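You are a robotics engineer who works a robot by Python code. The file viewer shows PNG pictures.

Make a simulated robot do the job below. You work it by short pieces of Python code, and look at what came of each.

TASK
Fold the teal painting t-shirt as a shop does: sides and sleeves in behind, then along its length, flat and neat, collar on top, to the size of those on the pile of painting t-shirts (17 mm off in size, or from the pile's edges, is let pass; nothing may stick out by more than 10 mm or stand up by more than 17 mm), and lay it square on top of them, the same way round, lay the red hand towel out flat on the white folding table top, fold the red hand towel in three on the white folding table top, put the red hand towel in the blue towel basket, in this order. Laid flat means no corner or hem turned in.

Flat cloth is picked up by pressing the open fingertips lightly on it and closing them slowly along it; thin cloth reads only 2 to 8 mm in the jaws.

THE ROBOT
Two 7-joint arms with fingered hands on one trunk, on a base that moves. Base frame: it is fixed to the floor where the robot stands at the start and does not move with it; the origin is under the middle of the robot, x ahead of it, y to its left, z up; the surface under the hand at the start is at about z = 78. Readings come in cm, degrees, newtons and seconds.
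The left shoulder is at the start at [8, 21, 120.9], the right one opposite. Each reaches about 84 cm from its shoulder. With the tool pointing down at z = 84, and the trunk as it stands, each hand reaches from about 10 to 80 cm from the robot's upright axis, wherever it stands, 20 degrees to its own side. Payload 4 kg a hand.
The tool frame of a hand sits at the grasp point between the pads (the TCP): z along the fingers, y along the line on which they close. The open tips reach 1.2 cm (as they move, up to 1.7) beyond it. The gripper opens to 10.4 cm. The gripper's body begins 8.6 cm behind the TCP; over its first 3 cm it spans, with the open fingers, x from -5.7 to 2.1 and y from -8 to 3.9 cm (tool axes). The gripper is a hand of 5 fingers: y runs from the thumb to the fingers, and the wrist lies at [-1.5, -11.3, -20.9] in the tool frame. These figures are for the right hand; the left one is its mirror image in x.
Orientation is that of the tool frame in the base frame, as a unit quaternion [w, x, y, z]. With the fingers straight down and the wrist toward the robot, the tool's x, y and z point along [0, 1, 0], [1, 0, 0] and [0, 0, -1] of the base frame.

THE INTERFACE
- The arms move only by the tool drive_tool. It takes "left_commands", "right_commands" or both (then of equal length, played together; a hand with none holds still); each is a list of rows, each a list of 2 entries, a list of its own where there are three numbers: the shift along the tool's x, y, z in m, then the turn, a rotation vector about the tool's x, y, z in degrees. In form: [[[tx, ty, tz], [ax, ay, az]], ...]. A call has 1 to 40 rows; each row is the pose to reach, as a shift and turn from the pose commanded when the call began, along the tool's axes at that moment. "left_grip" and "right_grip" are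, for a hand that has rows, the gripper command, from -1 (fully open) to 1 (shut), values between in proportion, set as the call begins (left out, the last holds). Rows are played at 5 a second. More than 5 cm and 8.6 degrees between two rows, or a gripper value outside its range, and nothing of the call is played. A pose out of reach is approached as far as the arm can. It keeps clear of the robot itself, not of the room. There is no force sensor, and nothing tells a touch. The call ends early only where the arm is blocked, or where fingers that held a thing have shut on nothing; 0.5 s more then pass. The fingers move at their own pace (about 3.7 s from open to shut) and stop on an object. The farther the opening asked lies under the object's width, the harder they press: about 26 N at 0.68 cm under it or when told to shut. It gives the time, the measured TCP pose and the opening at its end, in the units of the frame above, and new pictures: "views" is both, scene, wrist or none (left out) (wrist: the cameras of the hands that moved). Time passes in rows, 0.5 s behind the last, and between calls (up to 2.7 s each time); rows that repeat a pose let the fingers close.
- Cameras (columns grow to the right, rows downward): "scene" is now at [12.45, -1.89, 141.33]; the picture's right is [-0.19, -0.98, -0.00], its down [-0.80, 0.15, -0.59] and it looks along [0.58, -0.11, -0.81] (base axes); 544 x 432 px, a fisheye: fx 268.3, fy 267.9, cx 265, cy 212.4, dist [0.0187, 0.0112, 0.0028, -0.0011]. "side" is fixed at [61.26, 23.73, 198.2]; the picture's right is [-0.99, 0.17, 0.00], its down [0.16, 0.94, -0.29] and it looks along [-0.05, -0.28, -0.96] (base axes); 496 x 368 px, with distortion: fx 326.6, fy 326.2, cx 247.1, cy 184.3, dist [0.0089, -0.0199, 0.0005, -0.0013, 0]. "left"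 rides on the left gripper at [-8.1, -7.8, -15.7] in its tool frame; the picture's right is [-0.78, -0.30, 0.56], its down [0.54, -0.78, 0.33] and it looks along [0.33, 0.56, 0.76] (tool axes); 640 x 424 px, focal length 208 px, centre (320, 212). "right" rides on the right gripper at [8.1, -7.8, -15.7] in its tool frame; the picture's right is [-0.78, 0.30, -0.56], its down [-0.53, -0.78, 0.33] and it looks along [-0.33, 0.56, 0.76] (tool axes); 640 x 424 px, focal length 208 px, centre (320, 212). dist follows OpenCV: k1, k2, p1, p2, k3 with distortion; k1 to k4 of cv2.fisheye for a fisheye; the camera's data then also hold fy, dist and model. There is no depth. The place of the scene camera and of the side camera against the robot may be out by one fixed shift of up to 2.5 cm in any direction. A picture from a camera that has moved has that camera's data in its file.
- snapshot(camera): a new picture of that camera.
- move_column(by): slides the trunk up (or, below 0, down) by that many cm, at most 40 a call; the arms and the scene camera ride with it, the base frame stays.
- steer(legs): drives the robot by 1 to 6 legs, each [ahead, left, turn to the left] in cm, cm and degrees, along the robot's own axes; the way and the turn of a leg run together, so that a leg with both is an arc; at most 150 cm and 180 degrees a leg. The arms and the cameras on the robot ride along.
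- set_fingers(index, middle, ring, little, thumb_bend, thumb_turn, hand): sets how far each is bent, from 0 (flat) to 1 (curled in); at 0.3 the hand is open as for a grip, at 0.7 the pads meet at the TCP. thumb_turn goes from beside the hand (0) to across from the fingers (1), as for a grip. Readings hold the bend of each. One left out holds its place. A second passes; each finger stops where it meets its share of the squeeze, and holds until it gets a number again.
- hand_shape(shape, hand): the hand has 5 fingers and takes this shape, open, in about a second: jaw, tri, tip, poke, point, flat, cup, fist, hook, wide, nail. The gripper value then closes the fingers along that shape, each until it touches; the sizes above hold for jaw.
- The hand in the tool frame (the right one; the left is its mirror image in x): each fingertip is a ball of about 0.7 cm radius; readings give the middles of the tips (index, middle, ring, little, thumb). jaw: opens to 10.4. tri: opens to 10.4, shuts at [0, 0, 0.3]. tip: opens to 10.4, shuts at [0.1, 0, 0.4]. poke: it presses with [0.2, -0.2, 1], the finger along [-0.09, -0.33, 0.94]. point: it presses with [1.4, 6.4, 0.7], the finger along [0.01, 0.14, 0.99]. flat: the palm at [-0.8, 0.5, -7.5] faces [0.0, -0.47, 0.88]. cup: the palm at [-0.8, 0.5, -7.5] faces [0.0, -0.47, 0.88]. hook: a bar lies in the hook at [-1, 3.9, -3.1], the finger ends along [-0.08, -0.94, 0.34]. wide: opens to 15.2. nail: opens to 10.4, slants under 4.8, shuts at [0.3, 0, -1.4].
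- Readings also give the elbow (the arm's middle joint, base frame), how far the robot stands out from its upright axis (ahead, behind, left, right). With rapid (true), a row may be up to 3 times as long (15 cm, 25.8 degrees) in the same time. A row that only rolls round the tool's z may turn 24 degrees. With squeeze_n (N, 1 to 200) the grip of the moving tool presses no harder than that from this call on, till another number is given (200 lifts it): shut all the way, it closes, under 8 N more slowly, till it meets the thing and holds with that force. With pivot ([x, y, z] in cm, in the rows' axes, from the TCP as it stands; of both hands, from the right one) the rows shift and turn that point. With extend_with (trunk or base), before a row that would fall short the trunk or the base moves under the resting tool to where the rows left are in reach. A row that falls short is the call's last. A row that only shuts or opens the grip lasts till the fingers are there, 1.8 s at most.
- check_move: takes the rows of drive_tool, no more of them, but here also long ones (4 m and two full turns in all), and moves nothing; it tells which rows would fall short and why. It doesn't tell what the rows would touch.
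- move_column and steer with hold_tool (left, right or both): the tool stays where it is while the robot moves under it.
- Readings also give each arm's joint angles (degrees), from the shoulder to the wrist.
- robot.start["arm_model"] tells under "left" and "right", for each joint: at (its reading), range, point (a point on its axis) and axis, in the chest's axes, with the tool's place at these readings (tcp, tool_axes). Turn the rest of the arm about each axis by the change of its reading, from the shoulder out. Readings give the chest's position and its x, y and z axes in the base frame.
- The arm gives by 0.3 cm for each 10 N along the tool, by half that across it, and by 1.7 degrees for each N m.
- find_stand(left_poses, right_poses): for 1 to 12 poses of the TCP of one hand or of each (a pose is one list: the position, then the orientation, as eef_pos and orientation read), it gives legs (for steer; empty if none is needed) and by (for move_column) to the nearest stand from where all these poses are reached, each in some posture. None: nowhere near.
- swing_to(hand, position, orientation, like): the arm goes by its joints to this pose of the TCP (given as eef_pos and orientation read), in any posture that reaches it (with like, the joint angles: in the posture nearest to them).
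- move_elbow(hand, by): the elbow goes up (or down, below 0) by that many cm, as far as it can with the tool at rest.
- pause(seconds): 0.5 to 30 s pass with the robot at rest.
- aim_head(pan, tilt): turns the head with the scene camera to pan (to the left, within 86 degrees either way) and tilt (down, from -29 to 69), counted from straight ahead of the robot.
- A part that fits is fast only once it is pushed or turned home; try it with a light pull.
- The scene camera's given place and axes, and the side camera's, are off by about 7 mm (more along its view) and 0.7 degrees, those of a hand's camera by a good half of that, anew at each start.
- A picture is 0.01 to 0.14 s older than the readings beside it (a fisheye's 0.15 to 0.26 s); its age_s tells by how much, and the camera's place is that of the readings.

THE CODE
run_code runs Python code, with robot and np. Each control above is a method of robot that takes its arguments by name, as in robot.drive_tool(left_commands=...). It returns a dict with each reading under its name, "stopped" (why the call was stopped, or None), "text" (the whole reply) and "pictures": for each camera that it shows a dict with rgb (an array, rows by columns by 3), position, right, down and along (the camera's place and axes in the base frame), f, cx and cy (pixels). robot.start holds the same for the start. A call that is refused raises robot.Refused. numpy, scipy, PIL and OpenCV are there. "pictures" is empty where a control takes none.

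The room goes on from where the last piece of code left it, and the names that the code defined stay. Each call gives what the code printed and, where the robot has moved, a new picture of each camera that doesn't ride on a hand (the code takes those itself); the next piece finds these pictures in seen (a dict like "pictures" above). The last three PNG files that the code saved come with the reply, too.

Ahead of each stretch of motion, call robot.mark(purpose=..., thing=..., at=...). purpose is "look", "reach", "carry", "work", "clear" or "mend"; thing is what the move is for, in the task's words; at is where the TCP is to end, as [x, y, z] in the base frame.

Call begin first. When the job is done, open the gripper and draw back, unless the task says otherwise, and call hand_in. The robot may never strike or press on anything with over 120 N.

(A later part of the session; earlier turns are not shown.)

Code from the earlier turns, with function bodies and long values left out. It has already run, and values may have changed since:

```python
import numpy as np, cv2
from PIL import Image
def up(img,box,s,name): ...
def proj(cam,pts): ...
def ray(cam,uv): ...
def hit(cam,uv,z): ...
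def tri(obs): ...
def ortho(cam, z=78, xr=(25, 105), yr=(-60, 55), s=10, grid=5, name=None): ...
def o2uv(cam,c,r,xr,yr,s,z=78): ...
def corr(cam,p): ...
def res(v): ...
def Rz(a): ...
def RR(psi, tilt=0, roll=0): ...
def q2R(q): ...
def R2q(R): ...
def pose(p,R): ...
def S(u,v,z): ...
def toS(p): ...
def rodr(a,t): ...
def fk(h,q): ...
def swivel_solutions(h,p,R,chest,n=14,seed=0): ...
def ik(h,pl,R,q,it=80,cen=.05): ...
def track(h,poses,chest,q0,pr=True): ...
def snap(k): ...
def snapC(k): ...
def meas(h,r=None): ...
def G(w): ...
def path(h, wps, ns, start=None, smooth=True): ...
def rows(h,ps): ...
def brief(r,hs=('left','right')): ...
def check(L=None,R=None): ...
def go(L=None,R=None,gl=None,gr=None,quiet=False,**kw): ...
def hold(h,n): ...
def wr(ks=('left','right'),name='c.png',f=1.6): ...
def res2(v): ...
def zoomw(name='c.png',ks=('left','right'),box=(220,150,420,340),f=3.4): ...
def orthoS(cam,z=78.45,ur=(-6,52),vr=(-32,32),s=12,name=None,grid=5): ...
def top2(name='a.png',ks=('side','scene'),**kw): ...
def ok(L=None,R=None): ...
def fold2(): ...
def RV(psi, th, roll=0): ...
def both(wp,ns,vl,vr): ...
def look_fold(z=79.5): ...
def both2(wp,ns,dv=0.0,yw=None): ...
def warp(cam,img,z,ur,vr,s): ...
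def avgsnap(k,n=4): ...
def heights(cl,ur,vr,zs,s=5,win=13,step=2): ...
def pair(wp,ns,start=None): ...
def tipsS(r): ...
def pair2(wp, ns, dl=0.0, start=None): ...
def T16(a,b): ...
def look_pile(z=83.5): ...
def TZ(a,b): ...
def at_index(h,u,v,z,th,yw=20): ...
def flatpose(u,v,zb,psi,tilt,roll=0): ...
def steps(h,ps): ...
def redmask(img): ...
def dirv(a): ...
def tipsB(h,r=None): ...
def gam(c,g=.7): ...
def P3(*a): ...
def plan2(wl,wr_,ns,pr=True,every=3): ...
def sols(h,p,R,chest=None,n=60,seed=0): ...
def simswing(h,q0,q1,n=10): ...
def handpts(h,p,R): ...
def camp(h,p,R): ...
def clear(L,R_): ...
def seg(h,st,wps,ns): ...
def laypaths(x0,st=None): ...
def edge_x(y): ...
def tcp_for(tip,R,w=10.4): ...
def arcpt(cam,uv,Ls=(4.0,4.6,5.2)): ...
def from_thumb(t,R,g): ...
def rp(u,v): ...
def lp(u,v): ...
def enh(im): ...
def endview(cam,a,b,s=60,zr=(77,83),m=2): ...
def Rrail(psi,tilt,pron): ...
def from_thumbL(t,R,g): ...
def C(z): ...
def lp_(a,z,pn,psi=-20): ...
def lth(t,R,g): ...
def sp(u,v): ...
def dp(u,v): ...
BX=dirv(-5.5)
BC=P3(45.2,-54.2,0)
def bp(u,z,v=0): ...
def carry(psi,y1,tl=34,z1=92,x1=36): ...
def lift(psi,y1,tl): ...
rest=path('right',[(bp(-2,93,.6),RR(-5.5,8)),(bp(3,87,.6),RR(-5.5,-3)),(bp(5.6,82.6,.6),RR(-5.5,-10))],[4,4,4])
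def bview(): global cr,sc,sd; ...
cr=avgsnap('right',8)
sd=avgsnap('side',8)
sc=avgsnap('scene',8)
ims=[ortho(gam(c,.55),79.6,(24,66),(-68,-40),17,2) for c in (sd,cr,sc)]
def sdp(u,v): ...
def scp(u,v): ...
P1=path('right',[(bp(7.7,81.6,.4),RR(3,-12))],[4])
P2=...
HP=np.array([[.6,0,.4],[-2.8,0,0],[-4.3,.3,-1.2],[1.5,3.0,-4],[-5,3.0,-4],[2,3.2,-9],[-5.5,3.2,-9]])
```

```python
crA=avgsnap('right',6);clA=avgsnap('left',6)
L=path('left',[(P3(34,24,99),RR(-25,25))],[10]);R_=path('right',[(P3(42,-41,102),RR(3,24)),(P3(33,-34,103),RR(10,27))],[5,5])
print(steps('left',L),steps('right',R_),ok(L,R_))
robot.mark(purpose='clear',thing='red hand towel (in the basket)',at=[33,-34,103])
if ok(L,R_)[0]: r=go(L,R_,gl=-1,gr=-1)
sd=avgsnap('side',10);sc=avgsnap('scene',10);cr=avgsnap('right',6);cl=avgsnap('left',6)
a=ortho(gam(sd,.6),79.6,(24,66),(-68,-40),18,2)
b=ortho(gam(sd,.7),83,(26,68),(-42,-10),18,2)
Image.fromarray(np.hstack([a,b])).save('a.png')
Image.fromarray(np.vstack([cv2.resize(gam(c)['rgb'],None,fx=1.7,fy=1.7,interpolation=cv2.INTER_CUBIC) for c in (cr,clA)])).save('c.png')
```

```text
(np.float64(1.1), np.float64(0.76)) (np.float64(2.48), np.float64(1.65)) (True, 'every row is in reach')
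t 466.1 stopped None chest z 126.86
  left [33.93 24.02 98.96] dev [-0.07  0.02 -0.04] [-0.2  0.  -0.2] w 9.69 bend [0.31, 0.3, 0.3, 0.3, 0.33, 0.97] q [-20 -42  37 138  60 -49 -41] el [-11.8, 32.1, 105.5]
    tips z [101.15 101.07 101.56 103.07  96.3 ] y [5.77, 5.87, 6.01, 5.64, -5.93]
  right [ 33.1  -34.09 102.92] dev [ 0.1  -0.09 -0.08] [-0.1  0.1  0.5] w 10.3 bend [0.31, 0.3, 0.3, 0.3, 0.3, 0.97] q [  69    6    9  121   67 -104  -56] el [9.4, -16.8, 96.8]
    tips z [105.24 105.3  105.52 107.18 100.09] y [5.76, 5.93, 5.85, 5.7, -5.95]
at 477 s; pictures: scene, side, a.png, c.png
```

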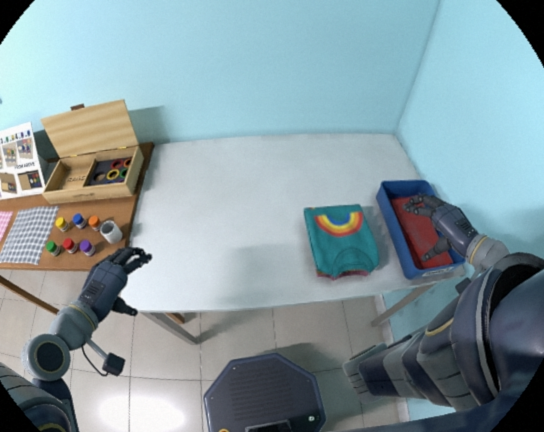

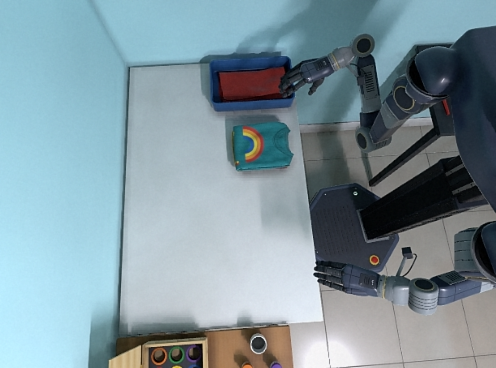

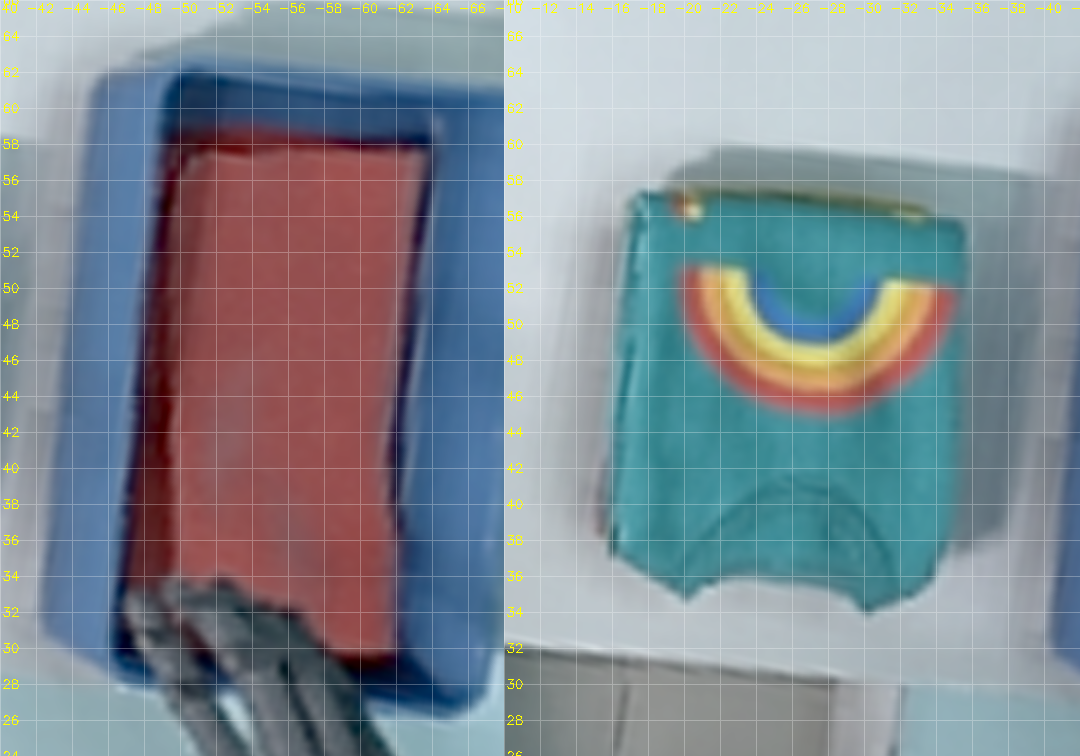

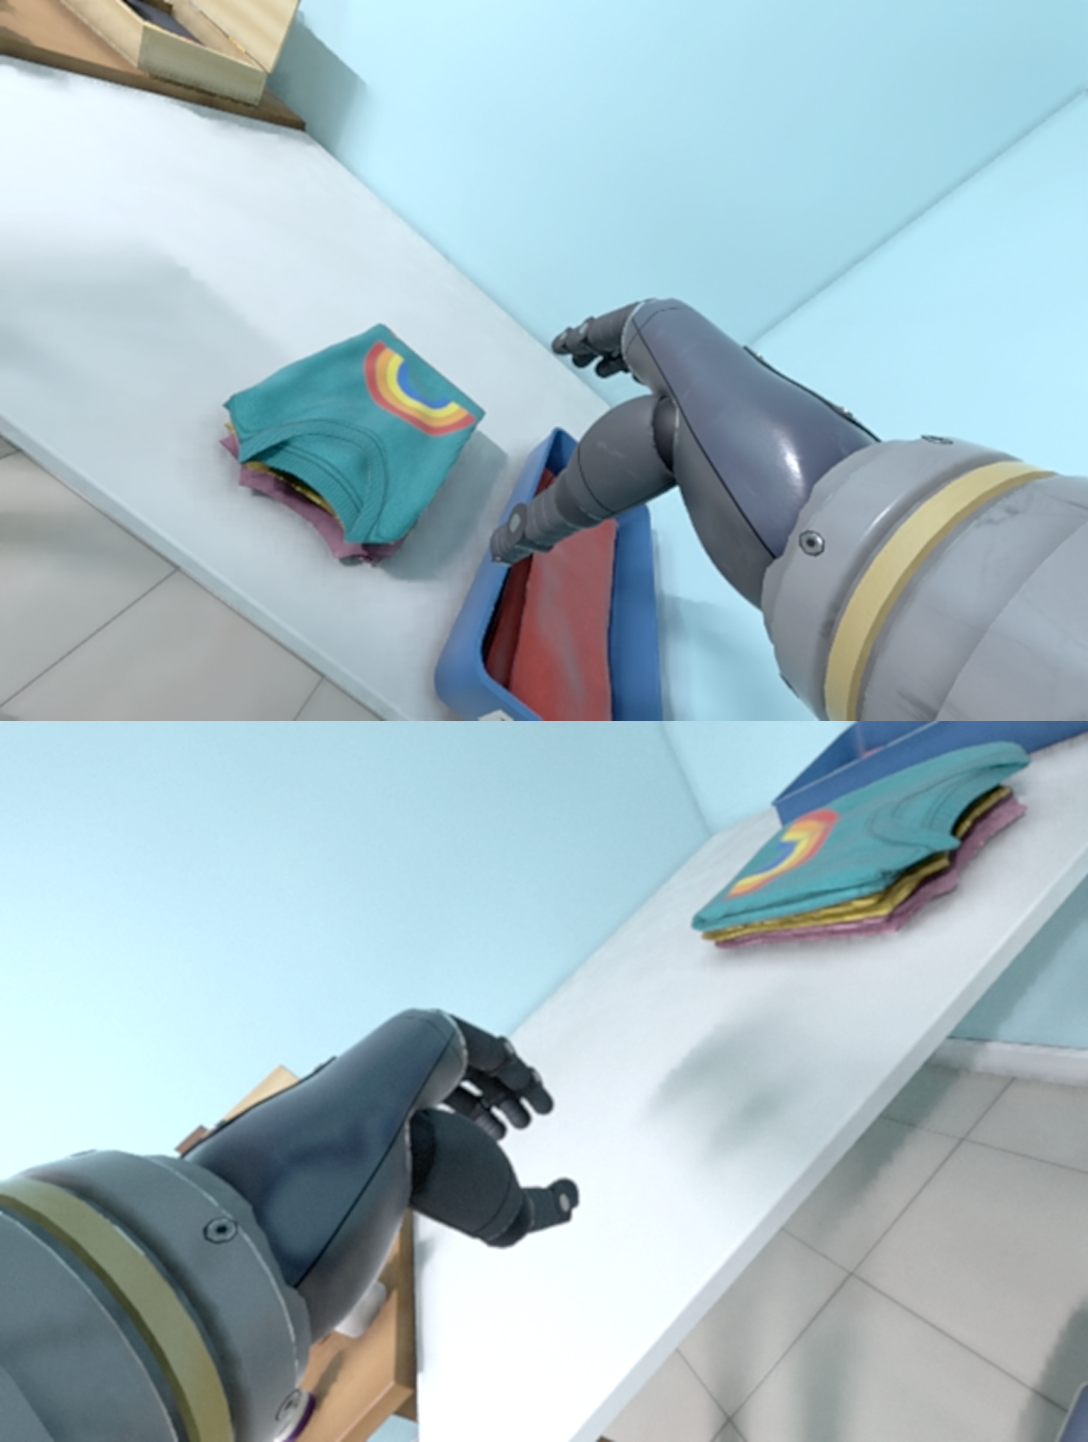

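Request:
hand_in()

```text
Handed in.
```

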